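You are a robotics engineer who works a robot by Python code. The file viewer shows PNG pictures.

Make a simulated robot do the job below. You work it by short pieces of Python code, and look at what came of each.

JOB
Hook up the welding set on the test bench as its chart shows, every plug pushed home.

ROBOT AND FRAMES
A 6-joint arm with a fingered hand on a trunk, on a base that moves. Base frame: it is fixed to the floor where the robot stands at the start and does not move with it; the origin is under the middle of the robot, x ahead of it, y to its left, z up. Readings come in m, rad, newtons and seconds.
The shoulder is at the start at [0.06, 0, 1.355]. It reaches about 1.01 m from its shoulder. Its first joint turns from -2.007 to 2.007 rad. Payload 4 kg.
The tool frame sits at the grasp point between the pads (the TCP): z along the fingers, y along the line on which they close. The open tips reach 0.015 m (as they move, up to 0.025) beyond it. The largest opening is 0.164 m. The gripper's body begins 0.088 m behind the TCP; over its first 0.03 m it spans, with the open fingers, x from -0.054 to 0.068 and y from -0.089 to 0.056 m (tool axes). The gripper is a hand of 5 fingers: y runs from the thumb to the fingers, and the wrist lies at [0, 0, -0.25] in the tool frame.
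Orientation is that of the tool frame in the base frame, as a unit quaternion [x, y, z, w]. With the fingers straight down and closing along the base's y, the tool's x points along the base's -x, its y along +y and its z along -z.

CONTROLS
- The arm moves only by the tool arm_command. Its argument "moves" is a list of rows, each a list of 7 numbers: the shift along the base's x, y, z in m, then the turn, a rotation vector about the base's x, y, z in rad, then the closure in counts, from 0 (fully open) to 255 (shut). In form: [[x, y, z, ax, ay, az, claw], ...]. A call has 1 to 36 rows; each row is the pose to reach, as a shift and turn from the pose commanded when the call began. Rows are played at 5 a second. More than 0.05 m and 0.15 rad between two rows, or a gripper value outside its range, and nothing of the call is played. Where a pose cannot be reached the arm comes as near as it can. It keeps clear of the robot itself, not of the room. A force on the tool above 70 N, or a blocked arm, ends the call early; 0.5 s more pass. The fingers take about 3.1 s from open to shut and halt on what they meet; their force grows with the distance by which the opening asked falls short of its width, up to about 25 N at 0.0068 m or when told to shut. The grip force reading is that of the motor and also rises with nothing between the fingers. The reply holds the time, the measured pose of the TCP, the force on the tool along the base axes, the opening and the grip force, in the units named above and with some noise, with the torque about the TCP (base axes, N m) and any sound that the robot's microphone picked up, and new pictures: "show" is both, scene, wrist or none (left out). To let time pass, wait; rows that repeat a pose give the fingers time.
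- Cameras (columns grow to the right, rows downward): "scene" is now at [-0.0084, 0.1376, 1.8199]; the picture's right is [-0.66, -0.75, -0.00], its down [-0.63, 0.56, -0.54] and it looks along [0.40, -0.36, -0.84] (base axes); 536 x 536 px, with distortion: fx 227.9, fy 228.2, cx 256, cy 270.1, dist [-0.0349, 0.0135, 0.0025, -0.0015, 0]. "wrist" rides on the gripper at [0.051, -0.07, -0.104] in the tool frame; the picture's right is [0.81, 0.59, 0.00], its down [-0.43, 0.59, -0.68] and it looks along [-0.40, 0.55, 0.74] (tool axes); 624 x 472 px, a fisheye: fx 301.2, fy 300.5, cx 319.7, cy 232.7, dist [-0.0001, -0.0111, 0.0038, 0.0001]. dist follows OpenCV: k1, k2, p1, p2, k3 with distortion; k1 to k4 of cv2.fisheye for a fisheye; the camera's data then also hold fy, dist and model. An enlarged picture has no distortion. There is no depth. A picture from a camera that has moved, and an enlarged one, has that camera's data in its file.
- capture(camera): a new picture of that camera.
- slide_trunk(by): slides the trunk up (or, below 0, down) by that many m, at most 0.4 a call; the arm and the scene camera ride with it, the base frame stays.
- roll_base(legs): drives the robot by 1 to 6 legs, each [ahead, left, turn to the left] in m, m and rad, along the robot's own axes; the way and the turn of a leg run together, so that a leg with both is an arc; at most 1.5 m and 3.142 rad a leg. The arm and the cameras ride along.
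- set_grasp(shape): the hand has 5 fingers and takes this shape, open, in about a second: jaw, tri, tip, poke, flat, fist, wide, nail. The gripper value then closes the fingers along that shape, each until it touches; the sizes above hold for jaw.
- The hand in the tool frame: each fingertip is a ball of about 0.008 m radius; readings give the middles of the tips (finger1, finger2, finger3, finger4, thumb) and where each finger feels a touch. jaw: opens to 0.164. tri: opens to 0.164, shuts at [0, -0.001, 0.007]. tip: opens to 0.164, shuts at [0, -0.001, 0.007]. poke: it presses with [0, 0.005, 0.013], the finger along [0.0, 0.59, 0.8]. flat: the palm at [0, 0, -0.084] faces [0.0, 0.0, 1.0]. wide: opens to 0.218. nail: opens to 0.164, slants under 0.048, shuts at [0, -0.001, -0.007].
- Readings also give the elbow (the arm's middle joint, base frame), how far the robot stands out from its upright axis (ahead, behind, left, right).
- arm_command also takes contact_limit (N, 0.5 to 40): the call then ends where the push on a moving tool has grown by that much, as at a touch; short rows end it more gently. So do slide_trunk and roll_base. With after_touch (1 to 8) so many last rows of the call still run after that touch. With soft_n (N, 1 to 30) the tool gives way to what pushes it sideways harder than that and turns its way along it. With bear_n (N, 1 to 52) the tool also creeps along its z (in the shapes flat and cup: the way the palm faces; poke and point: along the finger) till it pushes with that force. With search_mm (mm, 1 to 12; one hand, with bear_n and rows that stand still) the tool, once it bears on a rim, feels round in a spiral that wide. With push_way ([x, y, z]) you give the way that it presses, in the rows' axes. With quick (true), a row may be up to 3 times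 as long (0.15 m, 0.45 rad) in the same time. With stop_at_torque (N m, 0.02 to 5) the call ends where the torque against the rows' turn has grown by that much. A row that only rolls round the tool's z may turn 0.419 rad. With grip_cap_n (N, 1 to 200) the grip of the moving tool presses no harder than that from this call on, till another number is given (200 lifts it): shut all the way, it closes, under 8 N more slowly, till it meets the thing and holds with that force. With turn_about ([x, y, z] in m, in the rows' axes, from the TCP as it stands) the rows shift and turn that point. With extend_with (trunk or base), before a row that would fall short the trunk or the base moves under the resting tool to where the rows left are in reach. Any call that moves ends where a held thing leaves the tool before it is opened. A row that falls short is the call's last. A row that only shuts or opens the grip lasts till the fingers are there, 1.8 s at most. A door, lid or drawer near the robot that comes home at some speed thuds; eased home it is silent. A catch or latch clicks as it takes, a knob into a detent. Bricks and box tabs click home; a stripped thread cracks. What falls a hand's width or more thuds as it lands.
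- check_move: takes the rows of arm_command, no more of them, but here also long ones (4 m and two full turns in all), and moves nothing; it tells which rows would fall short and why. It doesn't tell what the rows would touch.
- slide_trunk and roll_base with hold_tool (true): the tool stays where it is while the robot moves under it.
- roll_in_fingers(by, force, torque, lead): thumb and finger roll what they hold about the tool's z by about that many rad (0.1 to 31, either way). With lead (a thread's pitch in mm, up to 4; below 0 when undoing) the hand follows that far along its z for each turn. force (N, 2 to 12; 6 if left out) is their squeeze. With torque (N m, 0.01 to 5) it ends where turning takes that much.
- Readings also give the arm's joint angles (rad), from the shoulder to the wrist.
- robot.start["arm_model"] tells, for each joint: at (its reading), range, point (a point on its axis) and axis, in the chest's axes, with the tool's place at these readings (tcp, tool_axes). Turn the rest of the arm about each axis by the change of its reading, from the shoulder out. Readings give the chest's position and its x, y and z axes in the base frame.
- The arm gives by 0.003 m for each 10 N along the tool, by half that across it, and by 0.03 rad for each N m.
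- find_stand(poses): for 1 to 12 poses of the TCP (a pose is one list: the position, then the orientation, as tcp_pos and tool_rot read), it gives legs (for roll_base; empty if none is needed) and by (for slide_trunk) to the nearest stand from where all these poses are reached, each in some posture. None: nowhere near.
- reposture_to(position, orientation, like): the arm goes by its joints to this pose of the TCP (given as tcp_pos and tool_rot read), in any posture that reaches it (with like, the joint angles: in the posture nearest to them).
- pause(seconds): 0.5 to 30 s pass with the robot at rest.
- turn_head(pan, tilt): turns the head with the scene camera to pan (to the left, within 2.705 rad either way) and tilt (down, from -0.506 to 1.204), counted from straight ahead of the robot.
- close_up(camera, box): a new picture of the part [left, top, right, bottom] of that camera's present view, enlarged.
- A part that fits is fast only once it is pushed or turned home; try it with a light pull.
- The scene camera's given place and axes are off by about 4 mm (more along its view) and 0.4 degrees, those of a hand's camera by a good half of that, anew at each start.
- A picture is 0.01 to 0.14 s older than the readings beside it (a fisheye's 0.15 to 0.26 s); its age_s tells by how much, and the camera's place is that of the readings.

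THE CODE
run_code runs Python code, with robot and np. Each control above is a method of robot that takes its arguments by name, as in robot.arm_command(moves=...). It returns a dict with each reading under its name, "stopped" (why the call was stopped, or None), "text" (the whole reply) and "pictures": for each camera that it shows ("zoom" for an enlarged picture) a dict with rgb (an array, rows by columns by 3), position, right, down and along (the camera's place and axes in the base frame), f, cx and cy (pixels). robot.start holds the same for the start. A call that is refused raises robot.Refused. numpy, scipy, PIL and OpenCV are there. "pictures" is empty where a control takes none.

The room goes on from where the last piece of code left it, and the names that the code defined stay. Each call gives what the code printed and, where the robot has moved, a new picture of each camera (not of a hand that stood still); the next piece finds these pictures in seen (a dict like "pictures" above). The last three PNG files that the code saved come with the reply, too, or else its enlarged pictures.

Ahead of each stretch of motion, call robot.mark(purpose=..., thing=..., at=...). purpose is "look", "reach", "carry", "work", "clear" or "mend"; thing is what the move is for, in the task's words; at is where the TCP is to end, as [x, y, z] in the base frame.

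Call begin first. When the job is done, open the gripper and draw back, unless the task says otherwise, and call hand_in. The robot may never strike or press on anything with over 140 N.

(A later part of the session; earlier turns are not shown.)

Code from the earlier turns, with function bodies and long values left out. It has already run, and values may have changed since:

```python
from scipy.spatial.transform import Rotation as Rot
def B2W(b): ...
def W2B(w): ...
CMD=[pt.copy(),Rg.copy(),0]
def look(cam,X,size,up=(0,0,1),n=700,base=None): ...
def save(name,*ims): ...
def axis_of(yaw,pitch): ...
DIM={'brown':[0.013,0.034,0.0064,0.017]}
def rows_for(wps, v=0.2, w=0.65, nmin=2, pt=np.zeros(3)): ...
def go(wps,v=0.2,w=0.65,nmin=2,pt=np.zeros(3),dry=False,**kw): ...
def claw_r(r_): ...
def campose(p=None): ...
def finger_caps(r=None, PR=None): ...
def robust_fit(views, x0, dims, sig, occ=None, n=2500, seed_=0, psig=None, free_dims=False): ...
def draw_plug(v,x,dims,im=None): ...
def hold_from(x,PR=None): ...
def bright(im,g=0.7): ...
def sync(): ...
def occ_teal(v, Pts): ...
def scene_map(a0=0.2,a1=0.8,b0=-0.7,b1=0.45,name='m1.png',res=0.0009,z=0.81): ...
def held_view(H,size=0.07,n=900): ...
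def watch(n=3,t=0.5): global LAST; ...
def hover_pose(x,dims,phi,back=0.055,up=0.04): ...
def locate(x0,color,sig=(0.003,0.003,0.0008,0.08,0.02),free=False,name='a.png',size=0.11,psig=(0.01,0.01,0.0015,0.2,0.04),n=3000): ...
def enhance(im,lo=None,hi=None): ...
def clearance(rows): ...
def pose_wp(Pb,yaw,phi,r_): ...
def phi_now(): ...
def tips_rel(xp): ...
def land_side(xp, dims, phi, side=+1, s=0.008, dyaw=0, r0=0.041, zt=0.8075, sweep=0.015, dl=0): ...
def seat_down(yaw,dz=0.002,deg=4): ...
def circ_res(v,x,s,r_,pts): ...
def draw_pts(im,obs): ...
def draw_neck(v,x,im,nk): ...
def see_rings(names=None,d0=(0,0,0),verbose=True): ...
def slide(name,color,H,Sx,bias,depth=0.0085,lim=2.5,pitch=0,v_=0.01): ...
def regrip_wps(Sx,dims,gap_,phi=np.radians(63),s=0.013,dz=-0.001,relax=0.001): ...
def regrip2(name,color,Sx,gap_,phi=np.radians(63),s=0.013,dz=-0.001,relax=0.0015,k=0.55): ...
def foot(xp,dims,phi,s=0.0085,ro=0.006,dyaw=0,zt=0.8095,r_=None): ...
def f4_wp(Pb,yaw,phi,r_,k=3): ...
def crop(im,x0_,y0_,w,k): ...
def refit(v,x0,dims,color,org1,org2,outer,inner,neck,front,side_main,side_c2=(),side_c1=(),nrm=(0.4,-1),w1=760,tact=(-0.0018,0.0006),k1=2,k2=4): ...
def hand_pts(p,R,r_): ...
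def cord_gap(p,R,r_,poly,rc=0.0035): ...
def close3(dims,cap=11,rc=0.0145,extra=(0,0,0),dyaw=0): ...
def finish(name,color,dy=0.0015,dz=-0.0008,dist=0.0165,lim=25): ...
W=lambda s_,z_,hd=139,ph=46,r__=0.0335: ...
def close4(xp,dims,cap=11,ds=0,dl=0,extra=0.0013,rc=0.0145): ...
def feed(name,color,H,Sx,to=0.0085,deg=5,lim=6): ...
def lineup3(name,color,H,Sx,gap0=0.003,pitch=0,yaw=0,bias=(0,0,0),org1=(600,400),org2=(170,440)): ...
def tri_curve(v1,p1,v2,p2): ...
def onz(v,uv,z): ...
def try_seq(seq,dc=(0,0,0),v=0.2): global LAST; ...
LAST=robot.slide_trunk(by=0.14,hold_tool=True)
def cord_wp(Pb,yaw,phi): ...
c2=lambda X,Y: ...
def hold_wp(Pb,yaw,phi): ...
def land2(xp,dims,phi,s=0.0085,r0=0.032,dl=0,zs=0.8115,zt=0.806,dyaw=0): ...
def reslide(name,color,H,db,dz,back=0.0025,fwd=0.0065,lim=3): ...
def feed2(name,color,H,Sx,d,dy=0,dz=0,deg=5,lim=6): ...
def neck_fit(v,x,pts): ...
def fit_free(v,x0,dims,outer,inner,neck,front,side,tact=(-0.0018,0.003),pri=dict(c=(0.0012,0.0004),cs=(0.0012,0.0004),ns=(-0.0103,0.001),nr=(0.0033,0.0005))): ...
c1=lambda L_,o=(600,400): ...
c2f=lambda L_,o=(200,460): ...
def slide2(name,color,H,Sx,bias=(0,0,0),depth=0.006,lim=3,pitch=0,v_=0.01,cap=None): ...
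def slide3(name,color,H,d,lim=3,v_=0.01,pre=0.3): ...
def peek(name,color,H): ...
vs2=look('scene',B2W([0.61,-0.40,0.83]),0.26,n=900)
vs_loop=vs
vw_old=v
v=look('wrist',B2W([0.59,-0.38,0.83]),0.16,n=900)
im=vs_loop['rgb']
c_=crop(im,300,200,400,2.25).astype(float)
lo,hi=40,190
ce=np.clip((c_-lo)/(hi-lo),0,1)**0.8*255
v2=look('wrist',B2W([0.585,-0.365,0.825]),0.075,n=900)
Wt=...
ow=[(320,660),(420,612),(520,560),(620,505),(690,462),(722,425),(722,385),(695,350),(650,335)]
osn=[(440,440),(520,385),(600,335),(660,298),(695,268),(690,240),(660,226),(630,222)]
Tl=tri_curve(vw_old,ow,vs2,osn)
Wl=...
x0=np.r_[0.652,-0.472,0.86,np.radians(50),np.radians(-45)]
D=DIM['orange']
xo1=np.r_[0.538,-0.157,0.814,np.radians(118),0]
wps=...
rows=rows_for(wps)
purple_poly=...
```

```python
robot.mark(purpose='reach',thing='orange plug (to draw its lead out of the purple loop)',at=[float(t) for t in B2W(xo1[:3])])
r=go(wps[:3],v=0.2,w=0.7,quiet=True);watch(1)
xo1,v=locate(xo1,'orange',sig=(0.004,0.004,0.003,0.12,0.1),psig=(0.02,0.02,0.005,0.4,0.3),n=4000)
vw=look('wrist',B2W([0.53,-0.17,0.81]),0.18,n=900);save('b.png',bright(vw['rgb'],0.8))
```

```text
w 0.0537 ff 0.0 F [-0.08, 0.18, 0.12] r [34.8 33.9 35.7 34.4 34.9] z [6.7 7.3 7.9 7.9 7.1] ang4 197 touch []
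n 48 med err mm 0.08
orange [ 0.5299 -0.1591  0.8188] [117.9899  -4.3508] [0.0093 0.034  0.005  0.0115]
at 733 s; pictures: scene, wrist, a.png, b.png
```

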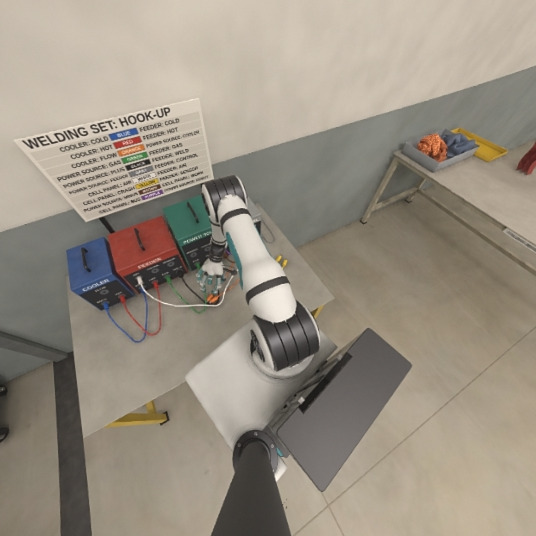

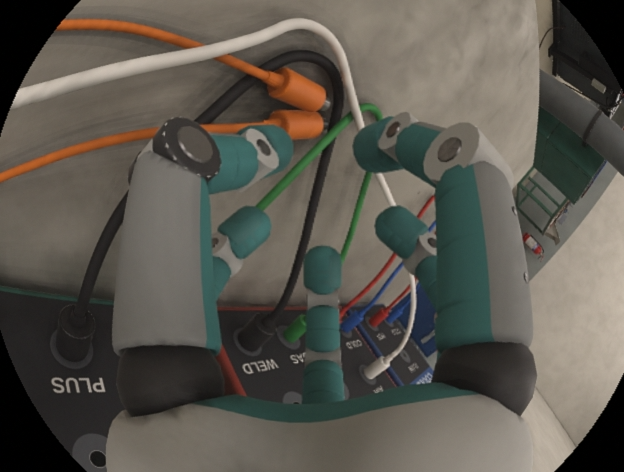

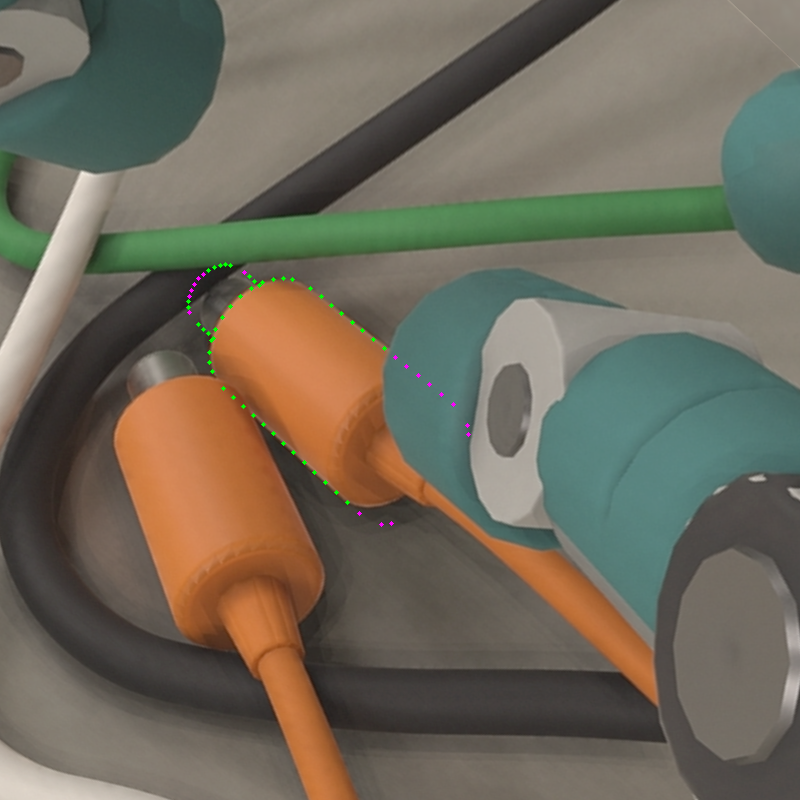

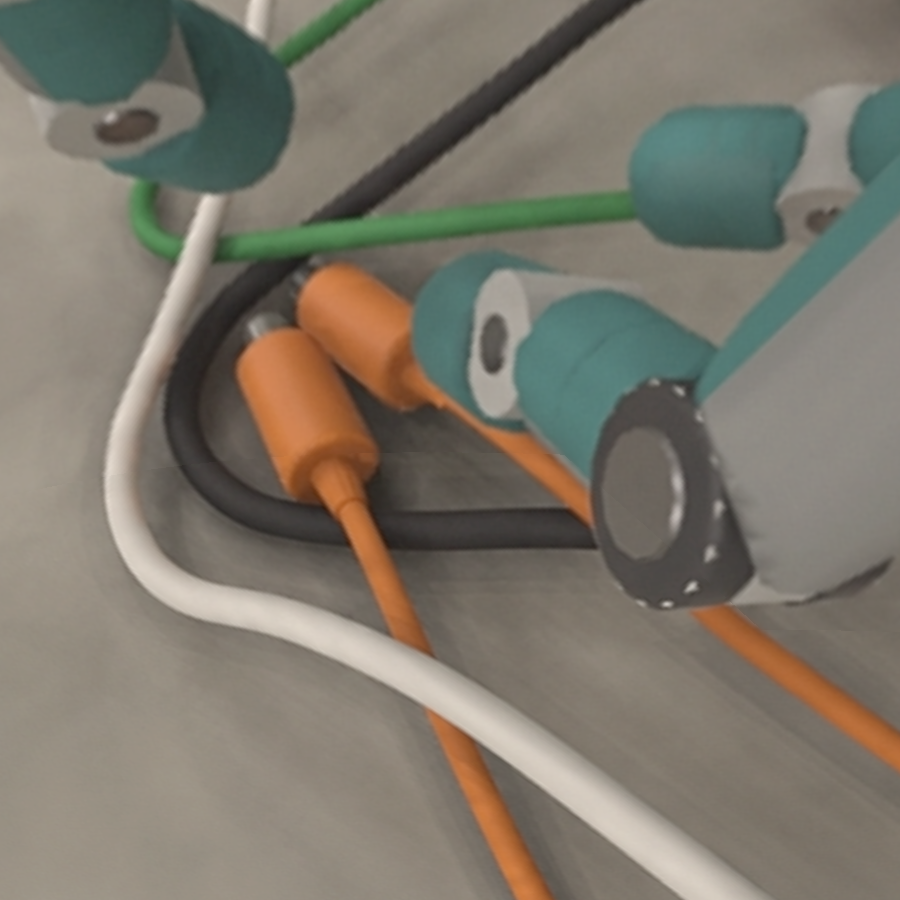

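```python
def fit2(x0,color,size=0.1,sig=(0.003,0.003,0.002,0.1,0.08),psig=(0.02,0.02,0.005,0.4,0.3),n=4000):
    C=B2W(x0[:3])+0.017*axis_of(*x0[3:]);v1=look('wrist',C,size,n=700);v1['tool']=campose();v1['caps']=finger_caps();v2=look('scene',C,size,n=500)
    x,dm,ims=robust_fit([v1,v2],x0,DIM[color],sig,occ=occ_teal,psig=psig,n=n);print(color,x[:3],np.degrees(x[3:]));return x,ims
X=onz(v,(385,452),0.813);print(X);X2=onz(v,(250,595),0.813);print(X2)
xo1,i1=locate(np.r_[X,np.radians(120),-0.1],'orange',sig=(0.002,0.002,0.001,0.08,0.05),psig=(0.004,0.004,0.001,0.3,0.1),name='a.png')
xo2,i2=locate(np.r_[X2,np.radians(98),-0.1],'orange',sig=(0.002,0.002,0.001,0.08,0.05),psig=(0.004,0.004,0.002,0.3,0.1),name='b.png')
black_poly=np.array([onz(vw,q,0.8048) for q in [(330,215),(230,310),(183,380),(190,455),(250,512),(350,528),(470,528),(590,528)]]);print(black_poly.round(3))
leg1=np.array([onz(vw,q,z) for q,z in [((440,400),0.814),((520,452),0.8135),((590,518),0.812),((720,625),0.806),((890,750),0.803)]]);print(leg1.round(3))
L=scene_map(0.44,0.64,-0.3,-0.05,name='m1.png',res=0.0003)
```

```text
[ 0.5272 -0.1514  0.813 ]
[ 0.5062 -0.1697  0.813 ]
n 51 med err mm 0.10
orange [ 0.5296 -0.1553  0.8144] [116.9487  -4.1802] [0.0093 0.034  0.005  0.0115]
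n 62 med err mm 0.04
orange [ 0.5063 -0.1745  0.819 ] [99.2501 -9.6758] [0.0093 0.034  0.005  0.0115]
[[ 0.52  -0.093  0.805]
 [ 0.492 -0.117  0.805]
 [ 0.48  -0.134  0.805]
 [ 0.479 -0.154  0.805]
 [ 0.489 -0.171  0.805]
 [ 0.507 -0.179  0.805]
 [ 0.53  -0.185  0.805]
 [ 0.553 -0.191  0.805]]
[[ 0.53  -0.16   0.814]
 [ 0.543 -0.176  0.814]
 [ 0.551 -0.193  0.812]
 [ 0.569 -0.217  0.806]
 [ 0.589 -0.245  0.803]]
at 733 s; pictures: a.png, b.png, m1.png
```

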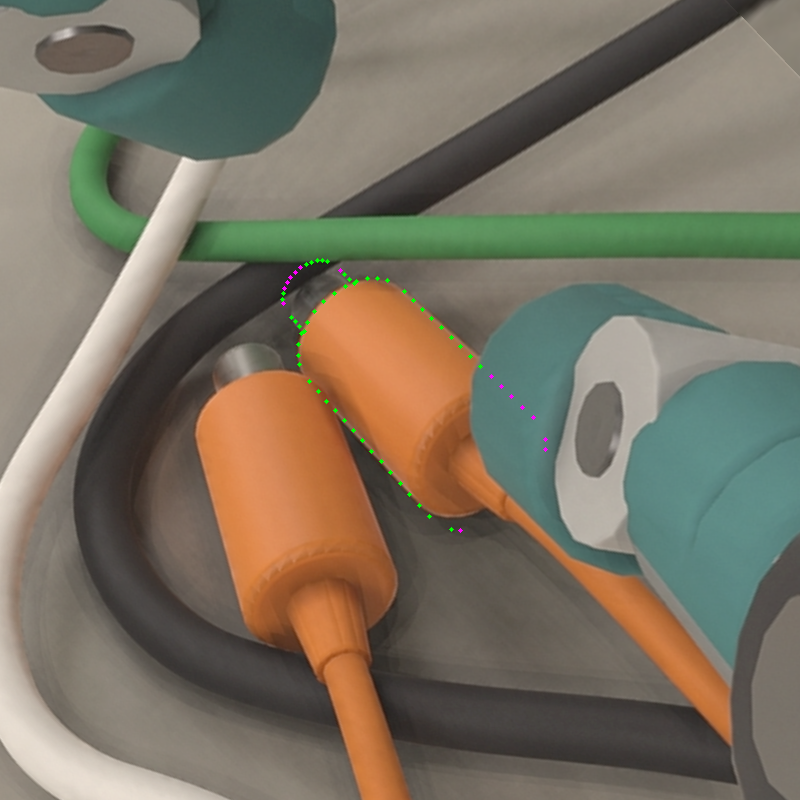

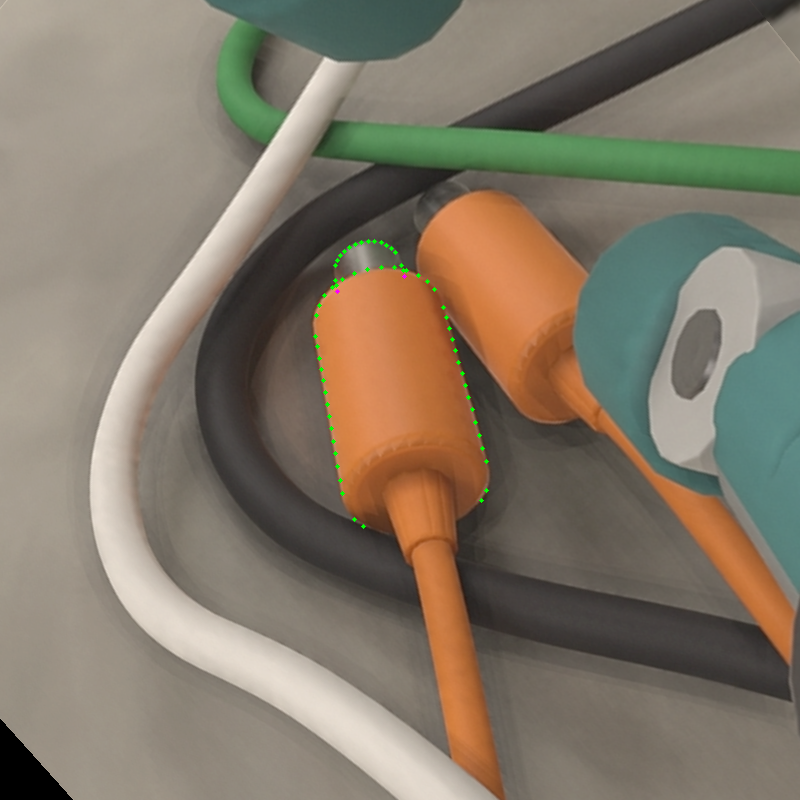

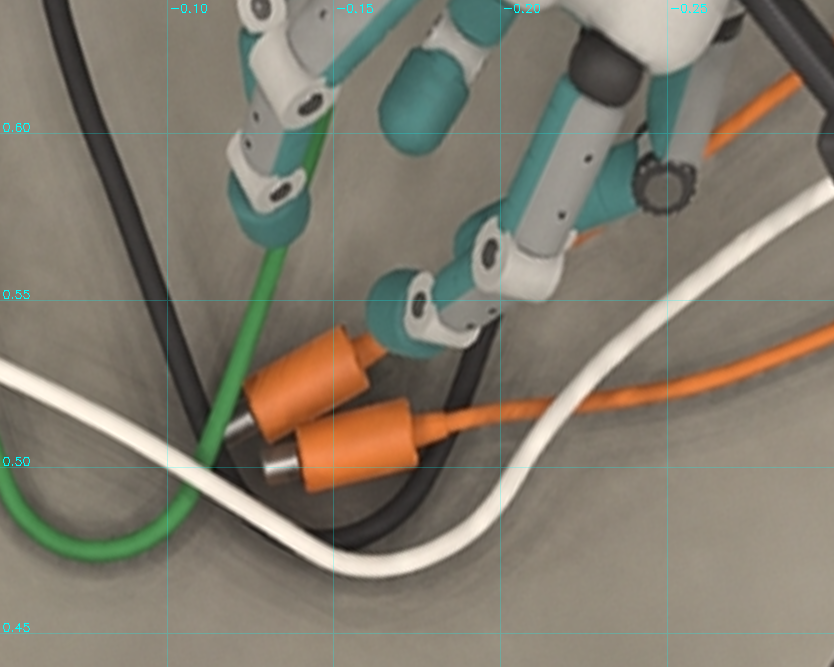

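```python
xp=np.r_[0.5295,-0.1545,0.8145,np.radians(117),np.radians(-6)];phi=np.radians(39)
ld=land_side(xp,D,phi,side=+1,s=0.0075,r0=0.04,zt=0.8145,sweep=0.013,dl=-0.001)
watch(1)
v=look('wrist',B2W(xp[:3])+0.012*axis_of(*xp[3:]),0.1,n=900);save('a.png',bright(v['rgb'],0.8));L=scene_map(0.44,0.64,-0.3,-0.05,name='m1.png',res=0.0003)
```

```text
tips (s,l,z) [[-1.6, -26.0, 812.6], [-2.4, 21.1, 811.2]] r [39.7 40.2 39.8 39.5 40.2] F [-0.3, 0.3, 0.0] touch z []
w 0.0632 ff 0.1 F [-0.23, 0.48, 0.62] r [39.7 40.2 39.8 39.5 40.2] z [6.3 6.8 6.6 6.8 7.4] ang4 197 touch []
at 736 s; pictures: scene, wrist, a.png, m1.png
```

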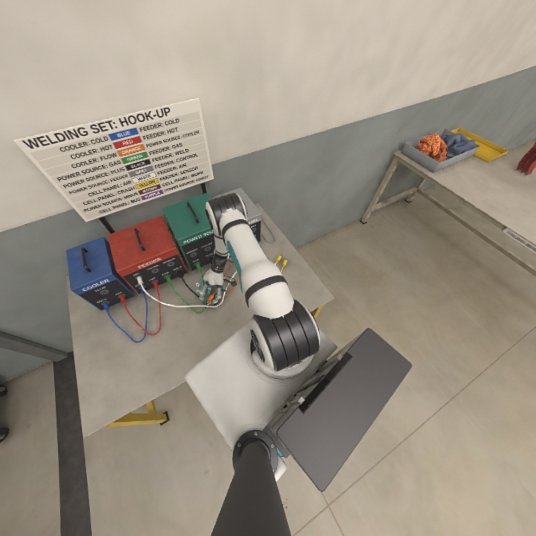

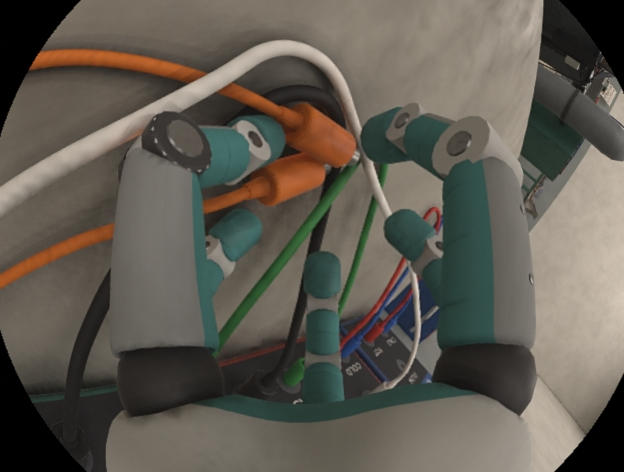

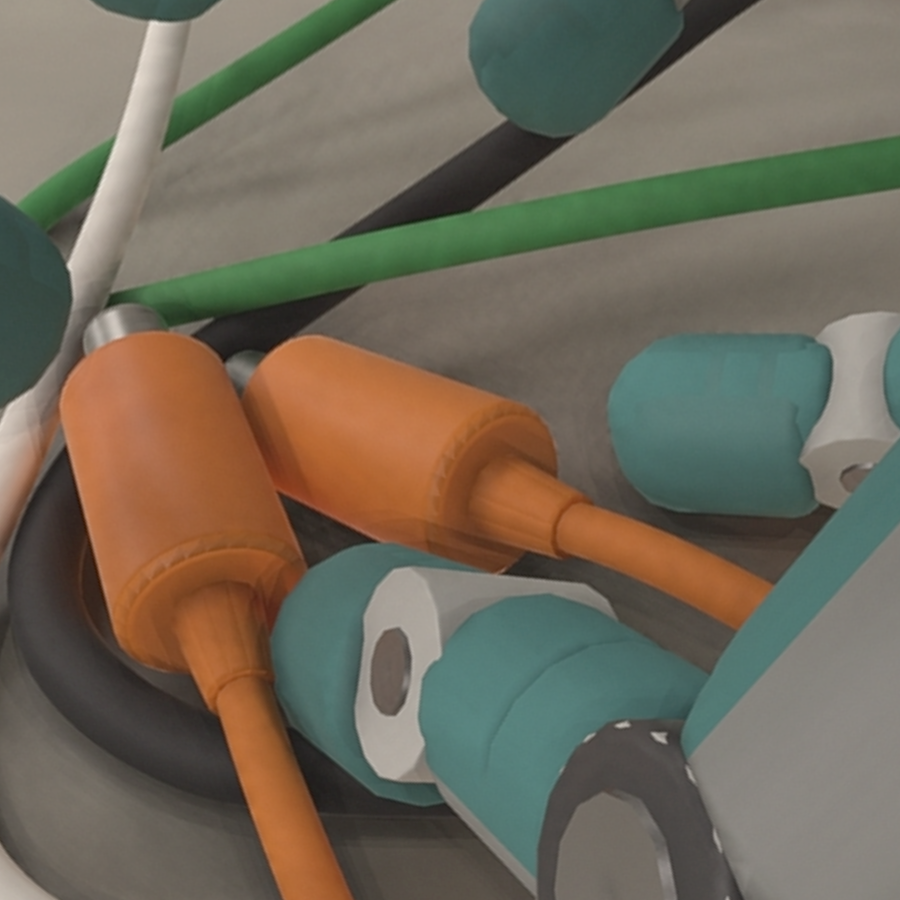

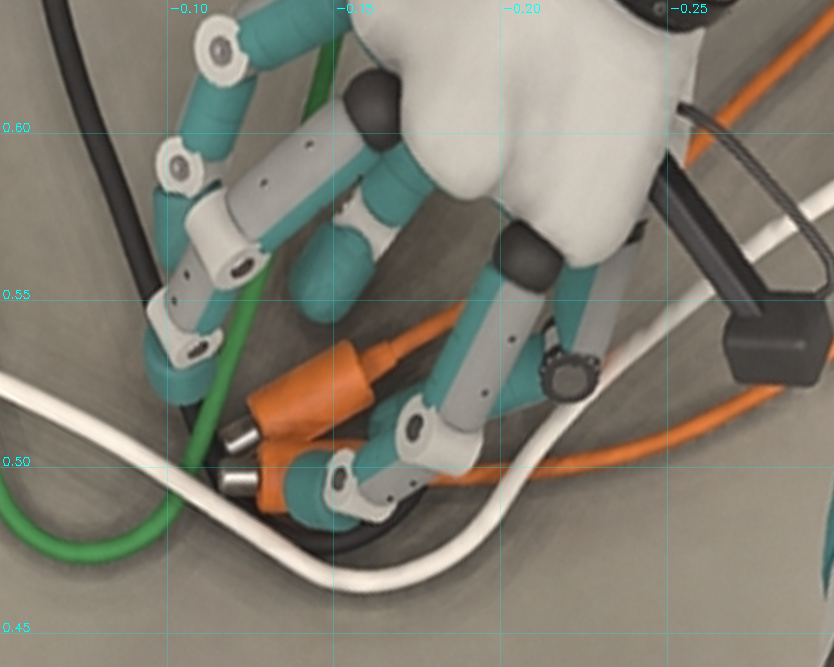

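```python
xq,ims=fit2(np.r_[0.527,-0.157,0.814,np.radians(118),-0.12],'orange',size=0.08);save('a.png',bright(ims[0],0.8),ims[1]);tips_rel(xq)
```

```text
n 41 med err mm 0.09
n 51 med err mm 0.06
orange [ 0.5253 -0.1579  0.8175] [115.5031 -11.3426]
tips (s,l,z) [[0.3, -31.4, 812.7], [-1.6, 15.7, 811.3]] r [39.7 40.2 39.8 39.5 40.2] F [0.0, 0.6, 0.6] touch z []
at 736 s; pictures: a.png
```

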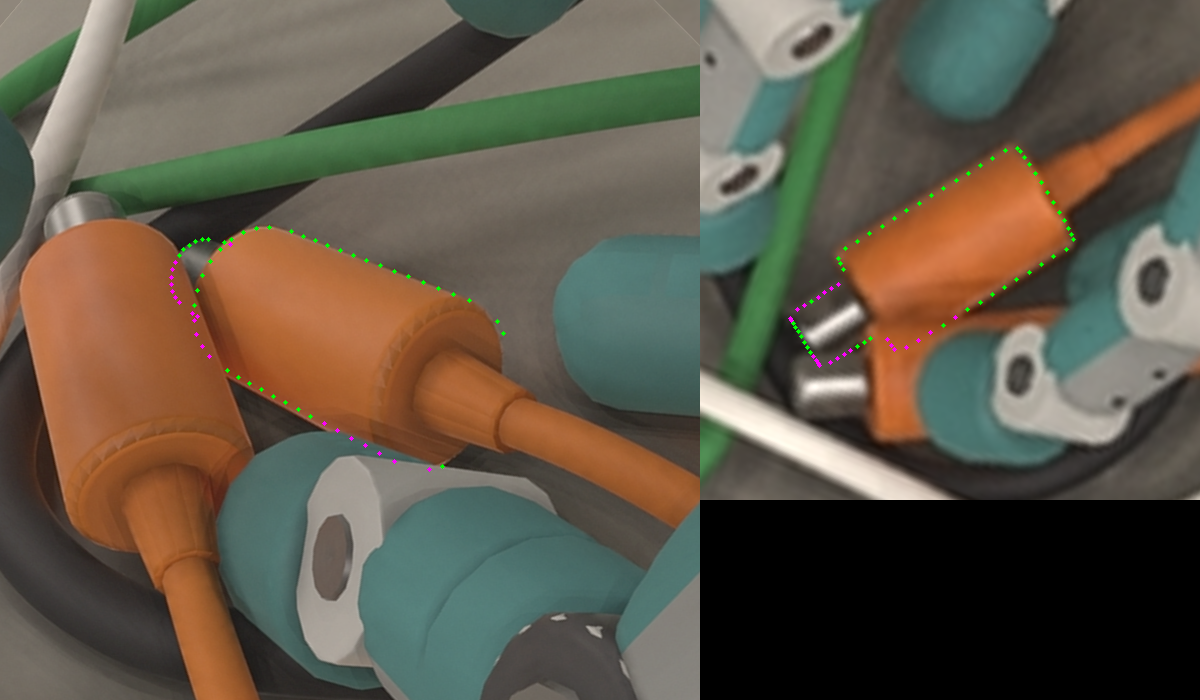

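```python
xp=xq.copy();close4(xp,D,cap=12,ds=0.001,dl=0.003,extra=0.0)
H=hold_from(np.r_[xp[:3]+0.004*W2B(axis_of(xp[3],0)),xp[3]+0.1,xp[4]]);v,x0=held_view(H,size=0.08,n=900);E=enhance(v['rgb']);save('a.png',draw_plug(v,x0,D,E))
```

```text
w 0.0323 ff 12.2 F [3.38, -2.8, 2.44] r [11.8  9.1 18.3 17.3 23. ] z [ 0.6 -0.2  3.2  3.   6.6] ang4 183 touch [1, 0, 0, 1, 1]
tips (s,l,z) [[13.3, -17.8, 819.4], [8.7, 9.1, 811.6]] r [11.8  9.1 18.3 17.3 23. ] F [2.8, -2.0, 2.3] touch z [np.float64(824.7), None, None, np.float64(818.8), np.float64(814.2)]
at 740 s; pictures: scene, wrist, a.png
```

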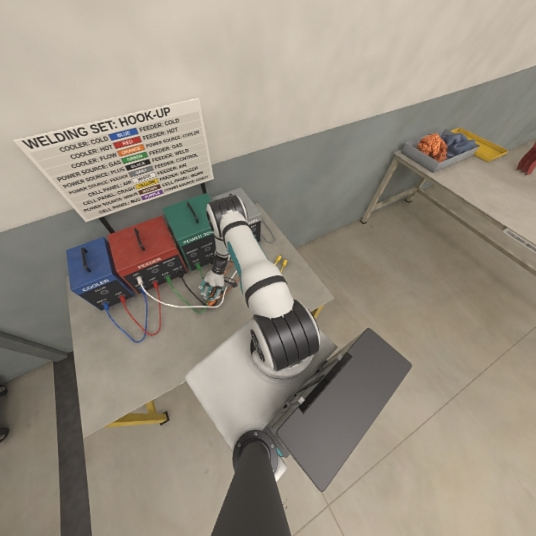

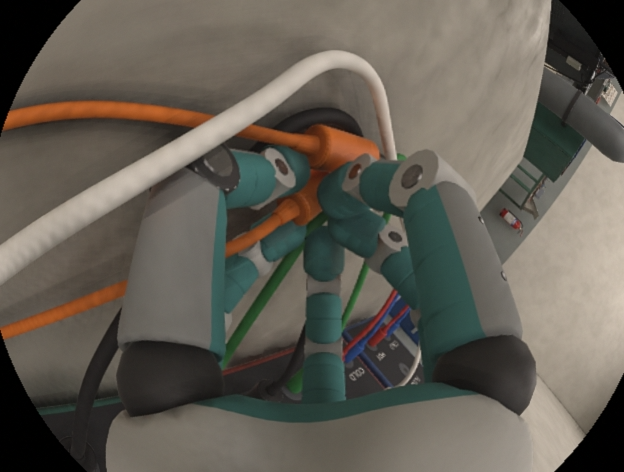

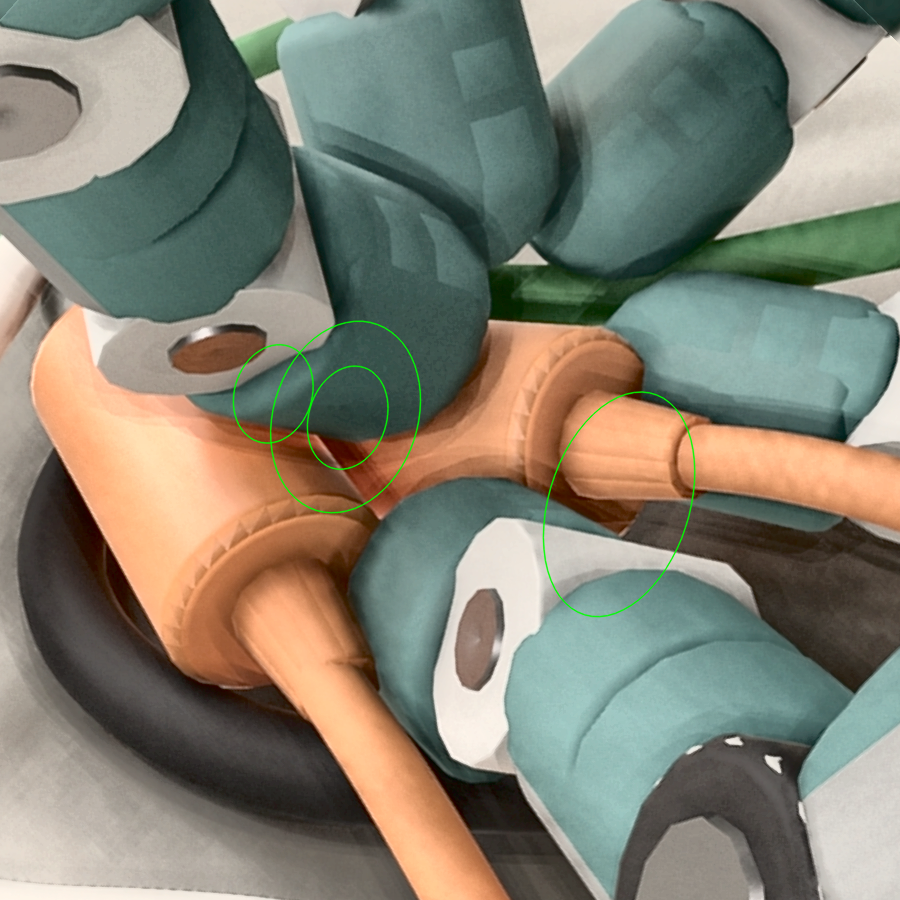

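```python
robot.mark(purpose='carry',thing='orange plug: draw its lead out of the purple loop',at=[float(t) for t in B2W([0.40,0.15,0.86])])
sync();f=W2B(axis_of(np.radians(125),0))
w=lambda d:(CMD[0]+B2W(d),CMD[1],CMD[2])
r=go([w(-0.008*f+[0.003,0,0.008]),w(-0.012*f+[0.005,0,0.025]),w(-0.008*f+[0.005,0,0.05])],v=0.05,quiet=True);watch(1)
v,x0=held_view(H,size=0.09,n=900);E=enhance(v['rgb']);save('a.png',draw_plug(v,x0,D,E))
```

```text
w 0.0294 ff 12.0 F [-1.81, 0.63, -0.32] r [10.5  7.5 16.9 16.4 23. ] z [ 1.7 -1.2  3.2  3.7  6.6] ang4 178 touch [1, 0, 0, 1, 1]
at 742 s; pictures: scene, wrist, a.png
```

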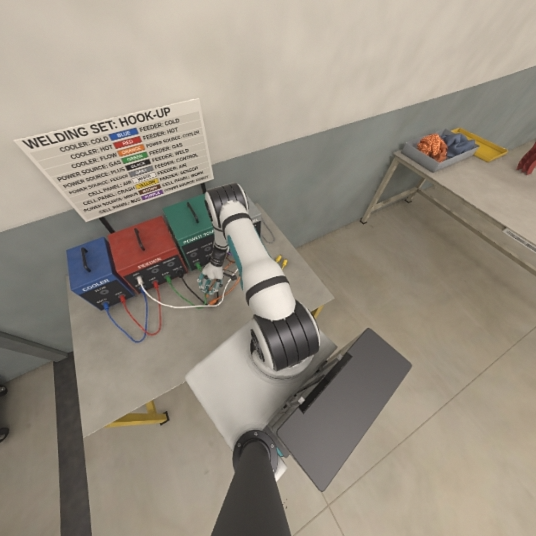

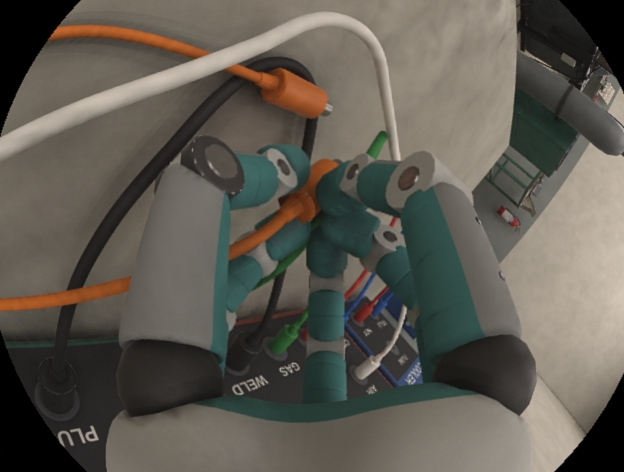

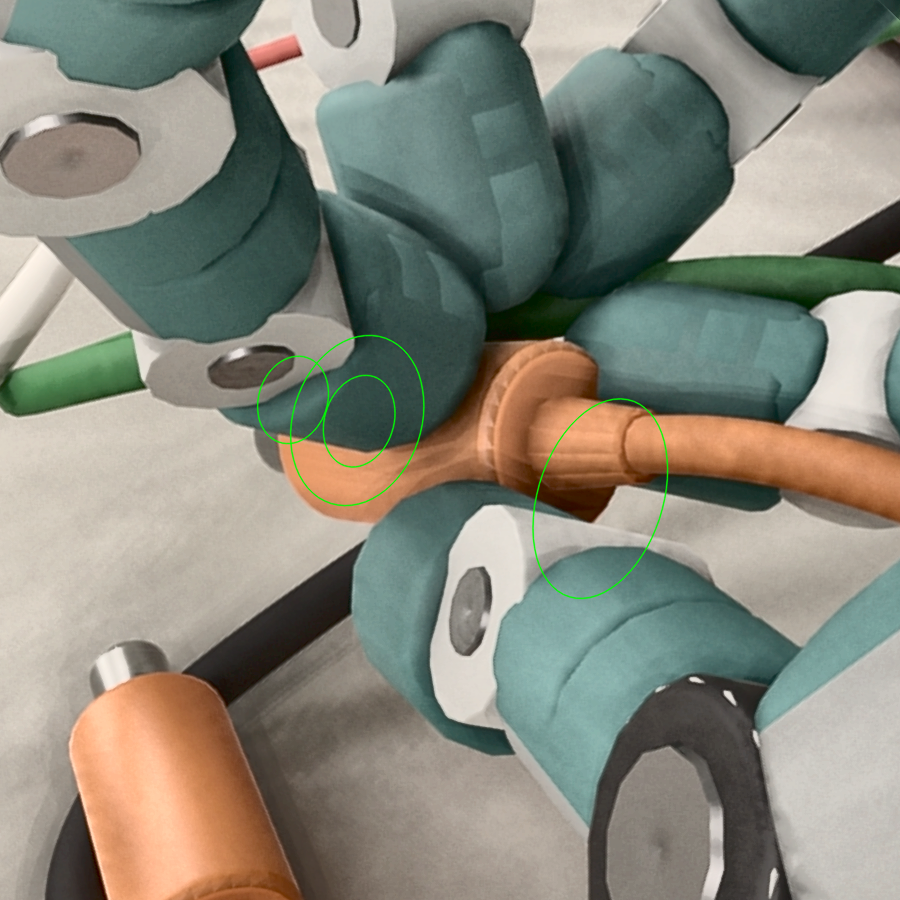

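```python
P_,R_=campose();C=P_+R_@np.array([0,0,0.007]);print(W2B(C),W2B(LAST['mean force']));print(LAST['touch'],LAST['fingertips'])
vs=look('scene',C,0.14,n=900);v=look('wrist',C,0.16,n=900);save('a.png',vs,bright(v['rgb'],0.8))
```

```text
[ 0.5277 -0.1394  0.8717] [-1.9028  0.2289 -0.32  ]
[[0.0062, -0.0047, 0.0058], None, None, [-0.0127, -0.0037, 0.003], [-0.0021, -0.0195, 0.0048]] [[0.0098, -0.0037, 0.0017], [0.004, 0.0063, -0.0012], [-0.0077, 0.015, 0.0032], [-0.0164, 0.0006, 0.0037], [0.0, -0.023, 0.0066]]
at 742 s; pictures: a.png
```

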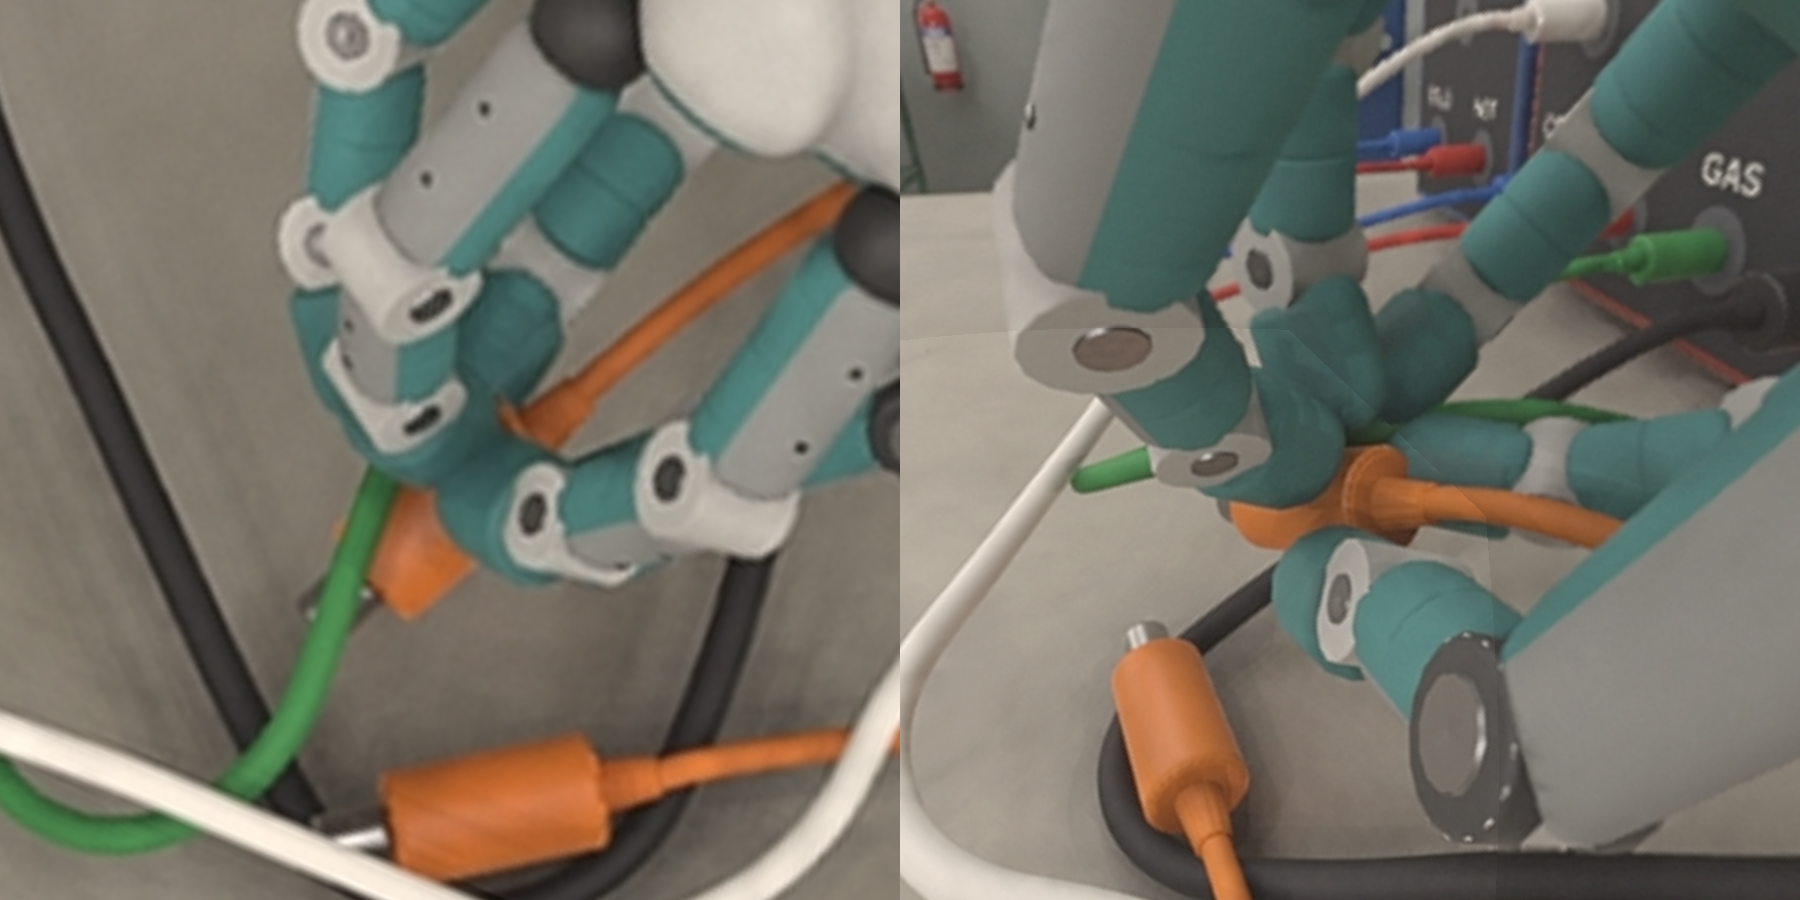

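```python
robot.mark(purpose='mend',thing='free the green cord from the fingers',at=[float(t) for t in CMD[0]+B2W([0.017,-0.025,0])])
sync();p0=CMD[0].copy();f=W2B(axis_of(np.radians(122),0));c=claw_r(0.0195);print(c)
r=go([(p0+B2W([0,0,-0.008]),CMD[1],c),(p0+B2W(-0.008*f+[0,0,-0.01]),CMD[1],c),(p0+B2W(-0.032*f+[0,0,0.003]),CMD[1],c)],v=0.04,quiet=True);watch(1)
P_,R_=campose();C=P_+R_@np.array([0,0,0.007]);vs=look('scene',C,0.14,n=900);v=look('wrist',C,0.14,n=900);save('a.png',vs,bright(v['rgb'],0.8))
```

```text
219
w 0.0294 ff 12.2 F [-2.05, 0.41, 0.08] r [10.5  7.5 16.9 16.4 22.5] z [ 1.7 -1.2  3.2  3.7  7.2] ang4 178 touch [1, 0, 0, 1, 1]
at 744 s; pictures: scene, wrist, a.png
```

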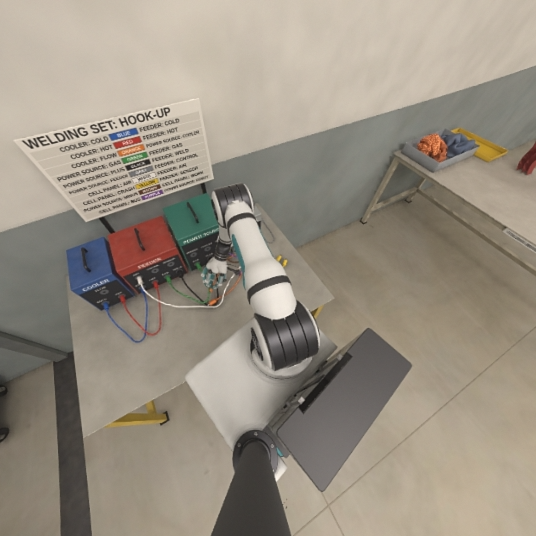

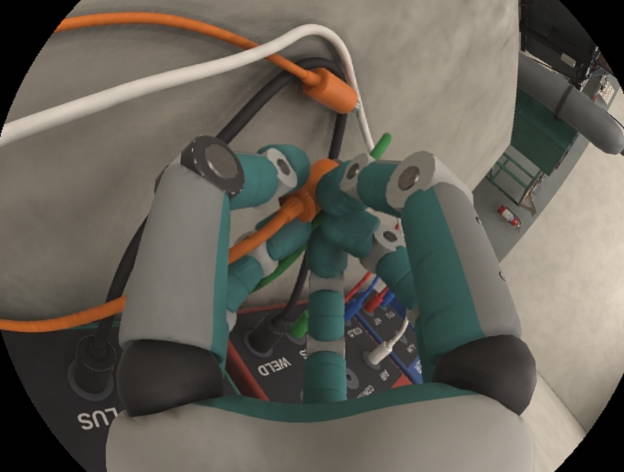

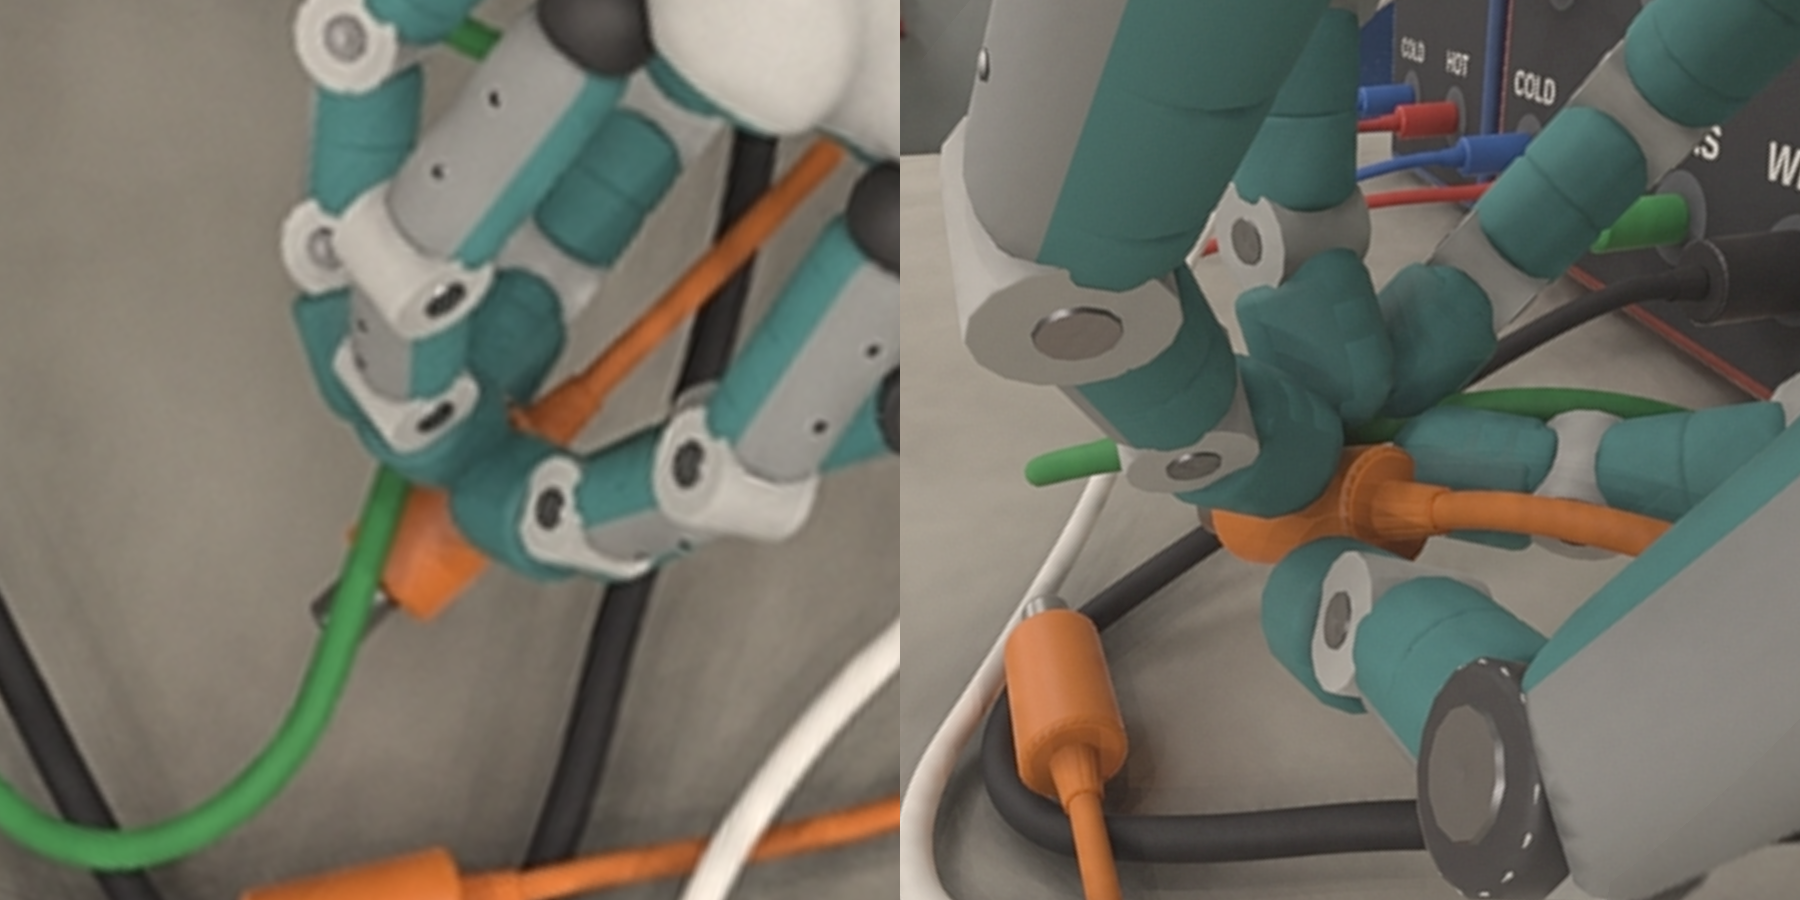

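```python
sync();p0=CMD[0].copy()
r=go([(p0+B2W([-0.004,0.004,-0.012]),CMD[1],235),(p0+B2W([-0.006,0.006,-0.02]),CMD[1],235)],v=0.03,quiet=True,grip_cap_n=4.5);watch(2)
P_,R_=campose();C=P_+R_@np.array([0,0,0.007]);vs=look('scene',C,0.14,n=900);v=look('wrist',C,0.14,n=900);save('a.png',vs,bright(v['rgb'],0.8))
```

```text
w 0.0259 ff 4.1 F [-2.3, 0.32, -0.94] r [13.6 13.  17.9 16.8 23.6] z [2.7 2.5 4.9 5.1 7.1] ang4 186 touch [0, 0, 0, 1, 1]
w 0.0259 ff 4.7 F [-2.07, 0.92, -0.44] r [13.6 13.  17.9 16.8 23.6] z [2.7 2.5 4.9 5.1 7.1] ang4 186 touch [0, 0, 0, 1, 1]
at 747 s; pictures: scene, wrist, a.png
```

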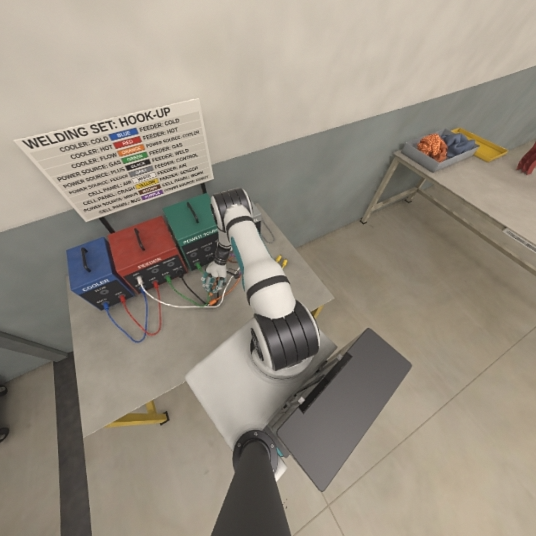

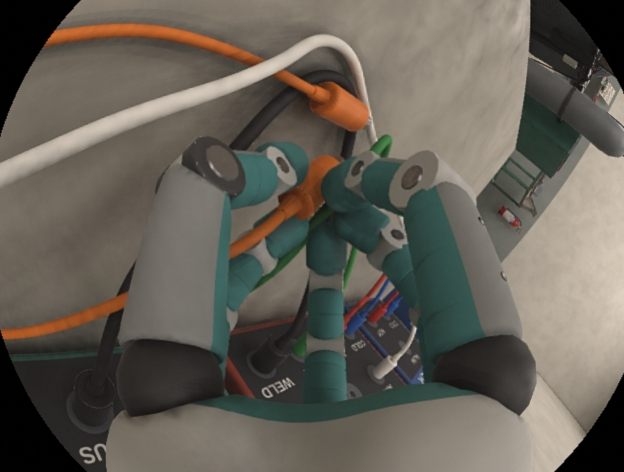

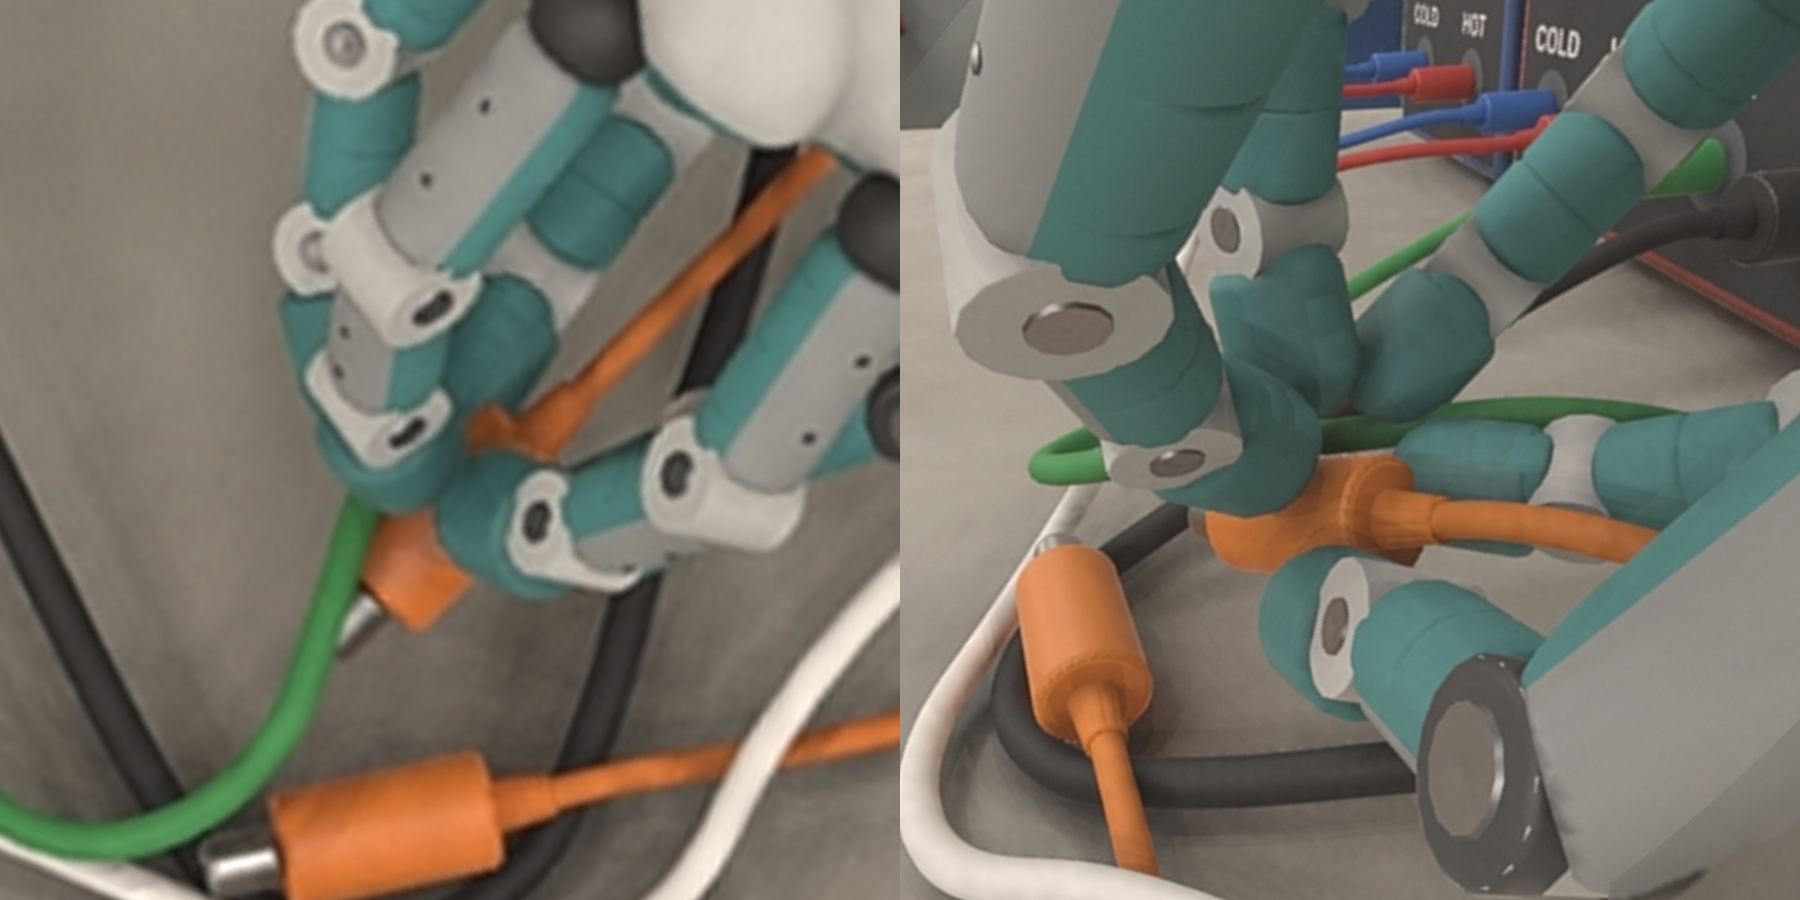

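```python
import inspect
watch(1)
L=scene_map(0.2,0.8,-0.7,0.45,'m1.png')
P,R=campose();print(W2B(P),phi_now())
T=np.array(LAST['fingertips']);print([W2B(P+R@t).round(4) for t in T])
v=look('wrist',P,0.22,n=900);save('a.png',bright(v['rgb'],0.8))
v2=look('scene',B2W([0.54,-0.2,0.83]),0.4,n=1000);save('b.png',bright(v2['rgb'],0.8))
```

```text
w 0.0259 ff 4.2 F [-2.5, 0.52, -0.03] r [13.6 13.  17.9 16.8 23.6] z [2.7 2.5 4.9 5.1 7.1] ang4 186 touch [0, 0, 0, 1, 1]
[ 0.5402 -0.1632  0.8609] -16.52114746514654
[array([ 0.5264, -0.1646,  0.8615]), array([ 0.5354, -0.1526,  0.8671]), array([ 0.551 , -0.1481,  0.8616]), array([ 0.5539, -0.1625,  0.8499]), array([ 0.5323, -0.1787,  0.8435])]
at 747 s; pictures: scene, wrist, m1.png, a.png, b.png
```

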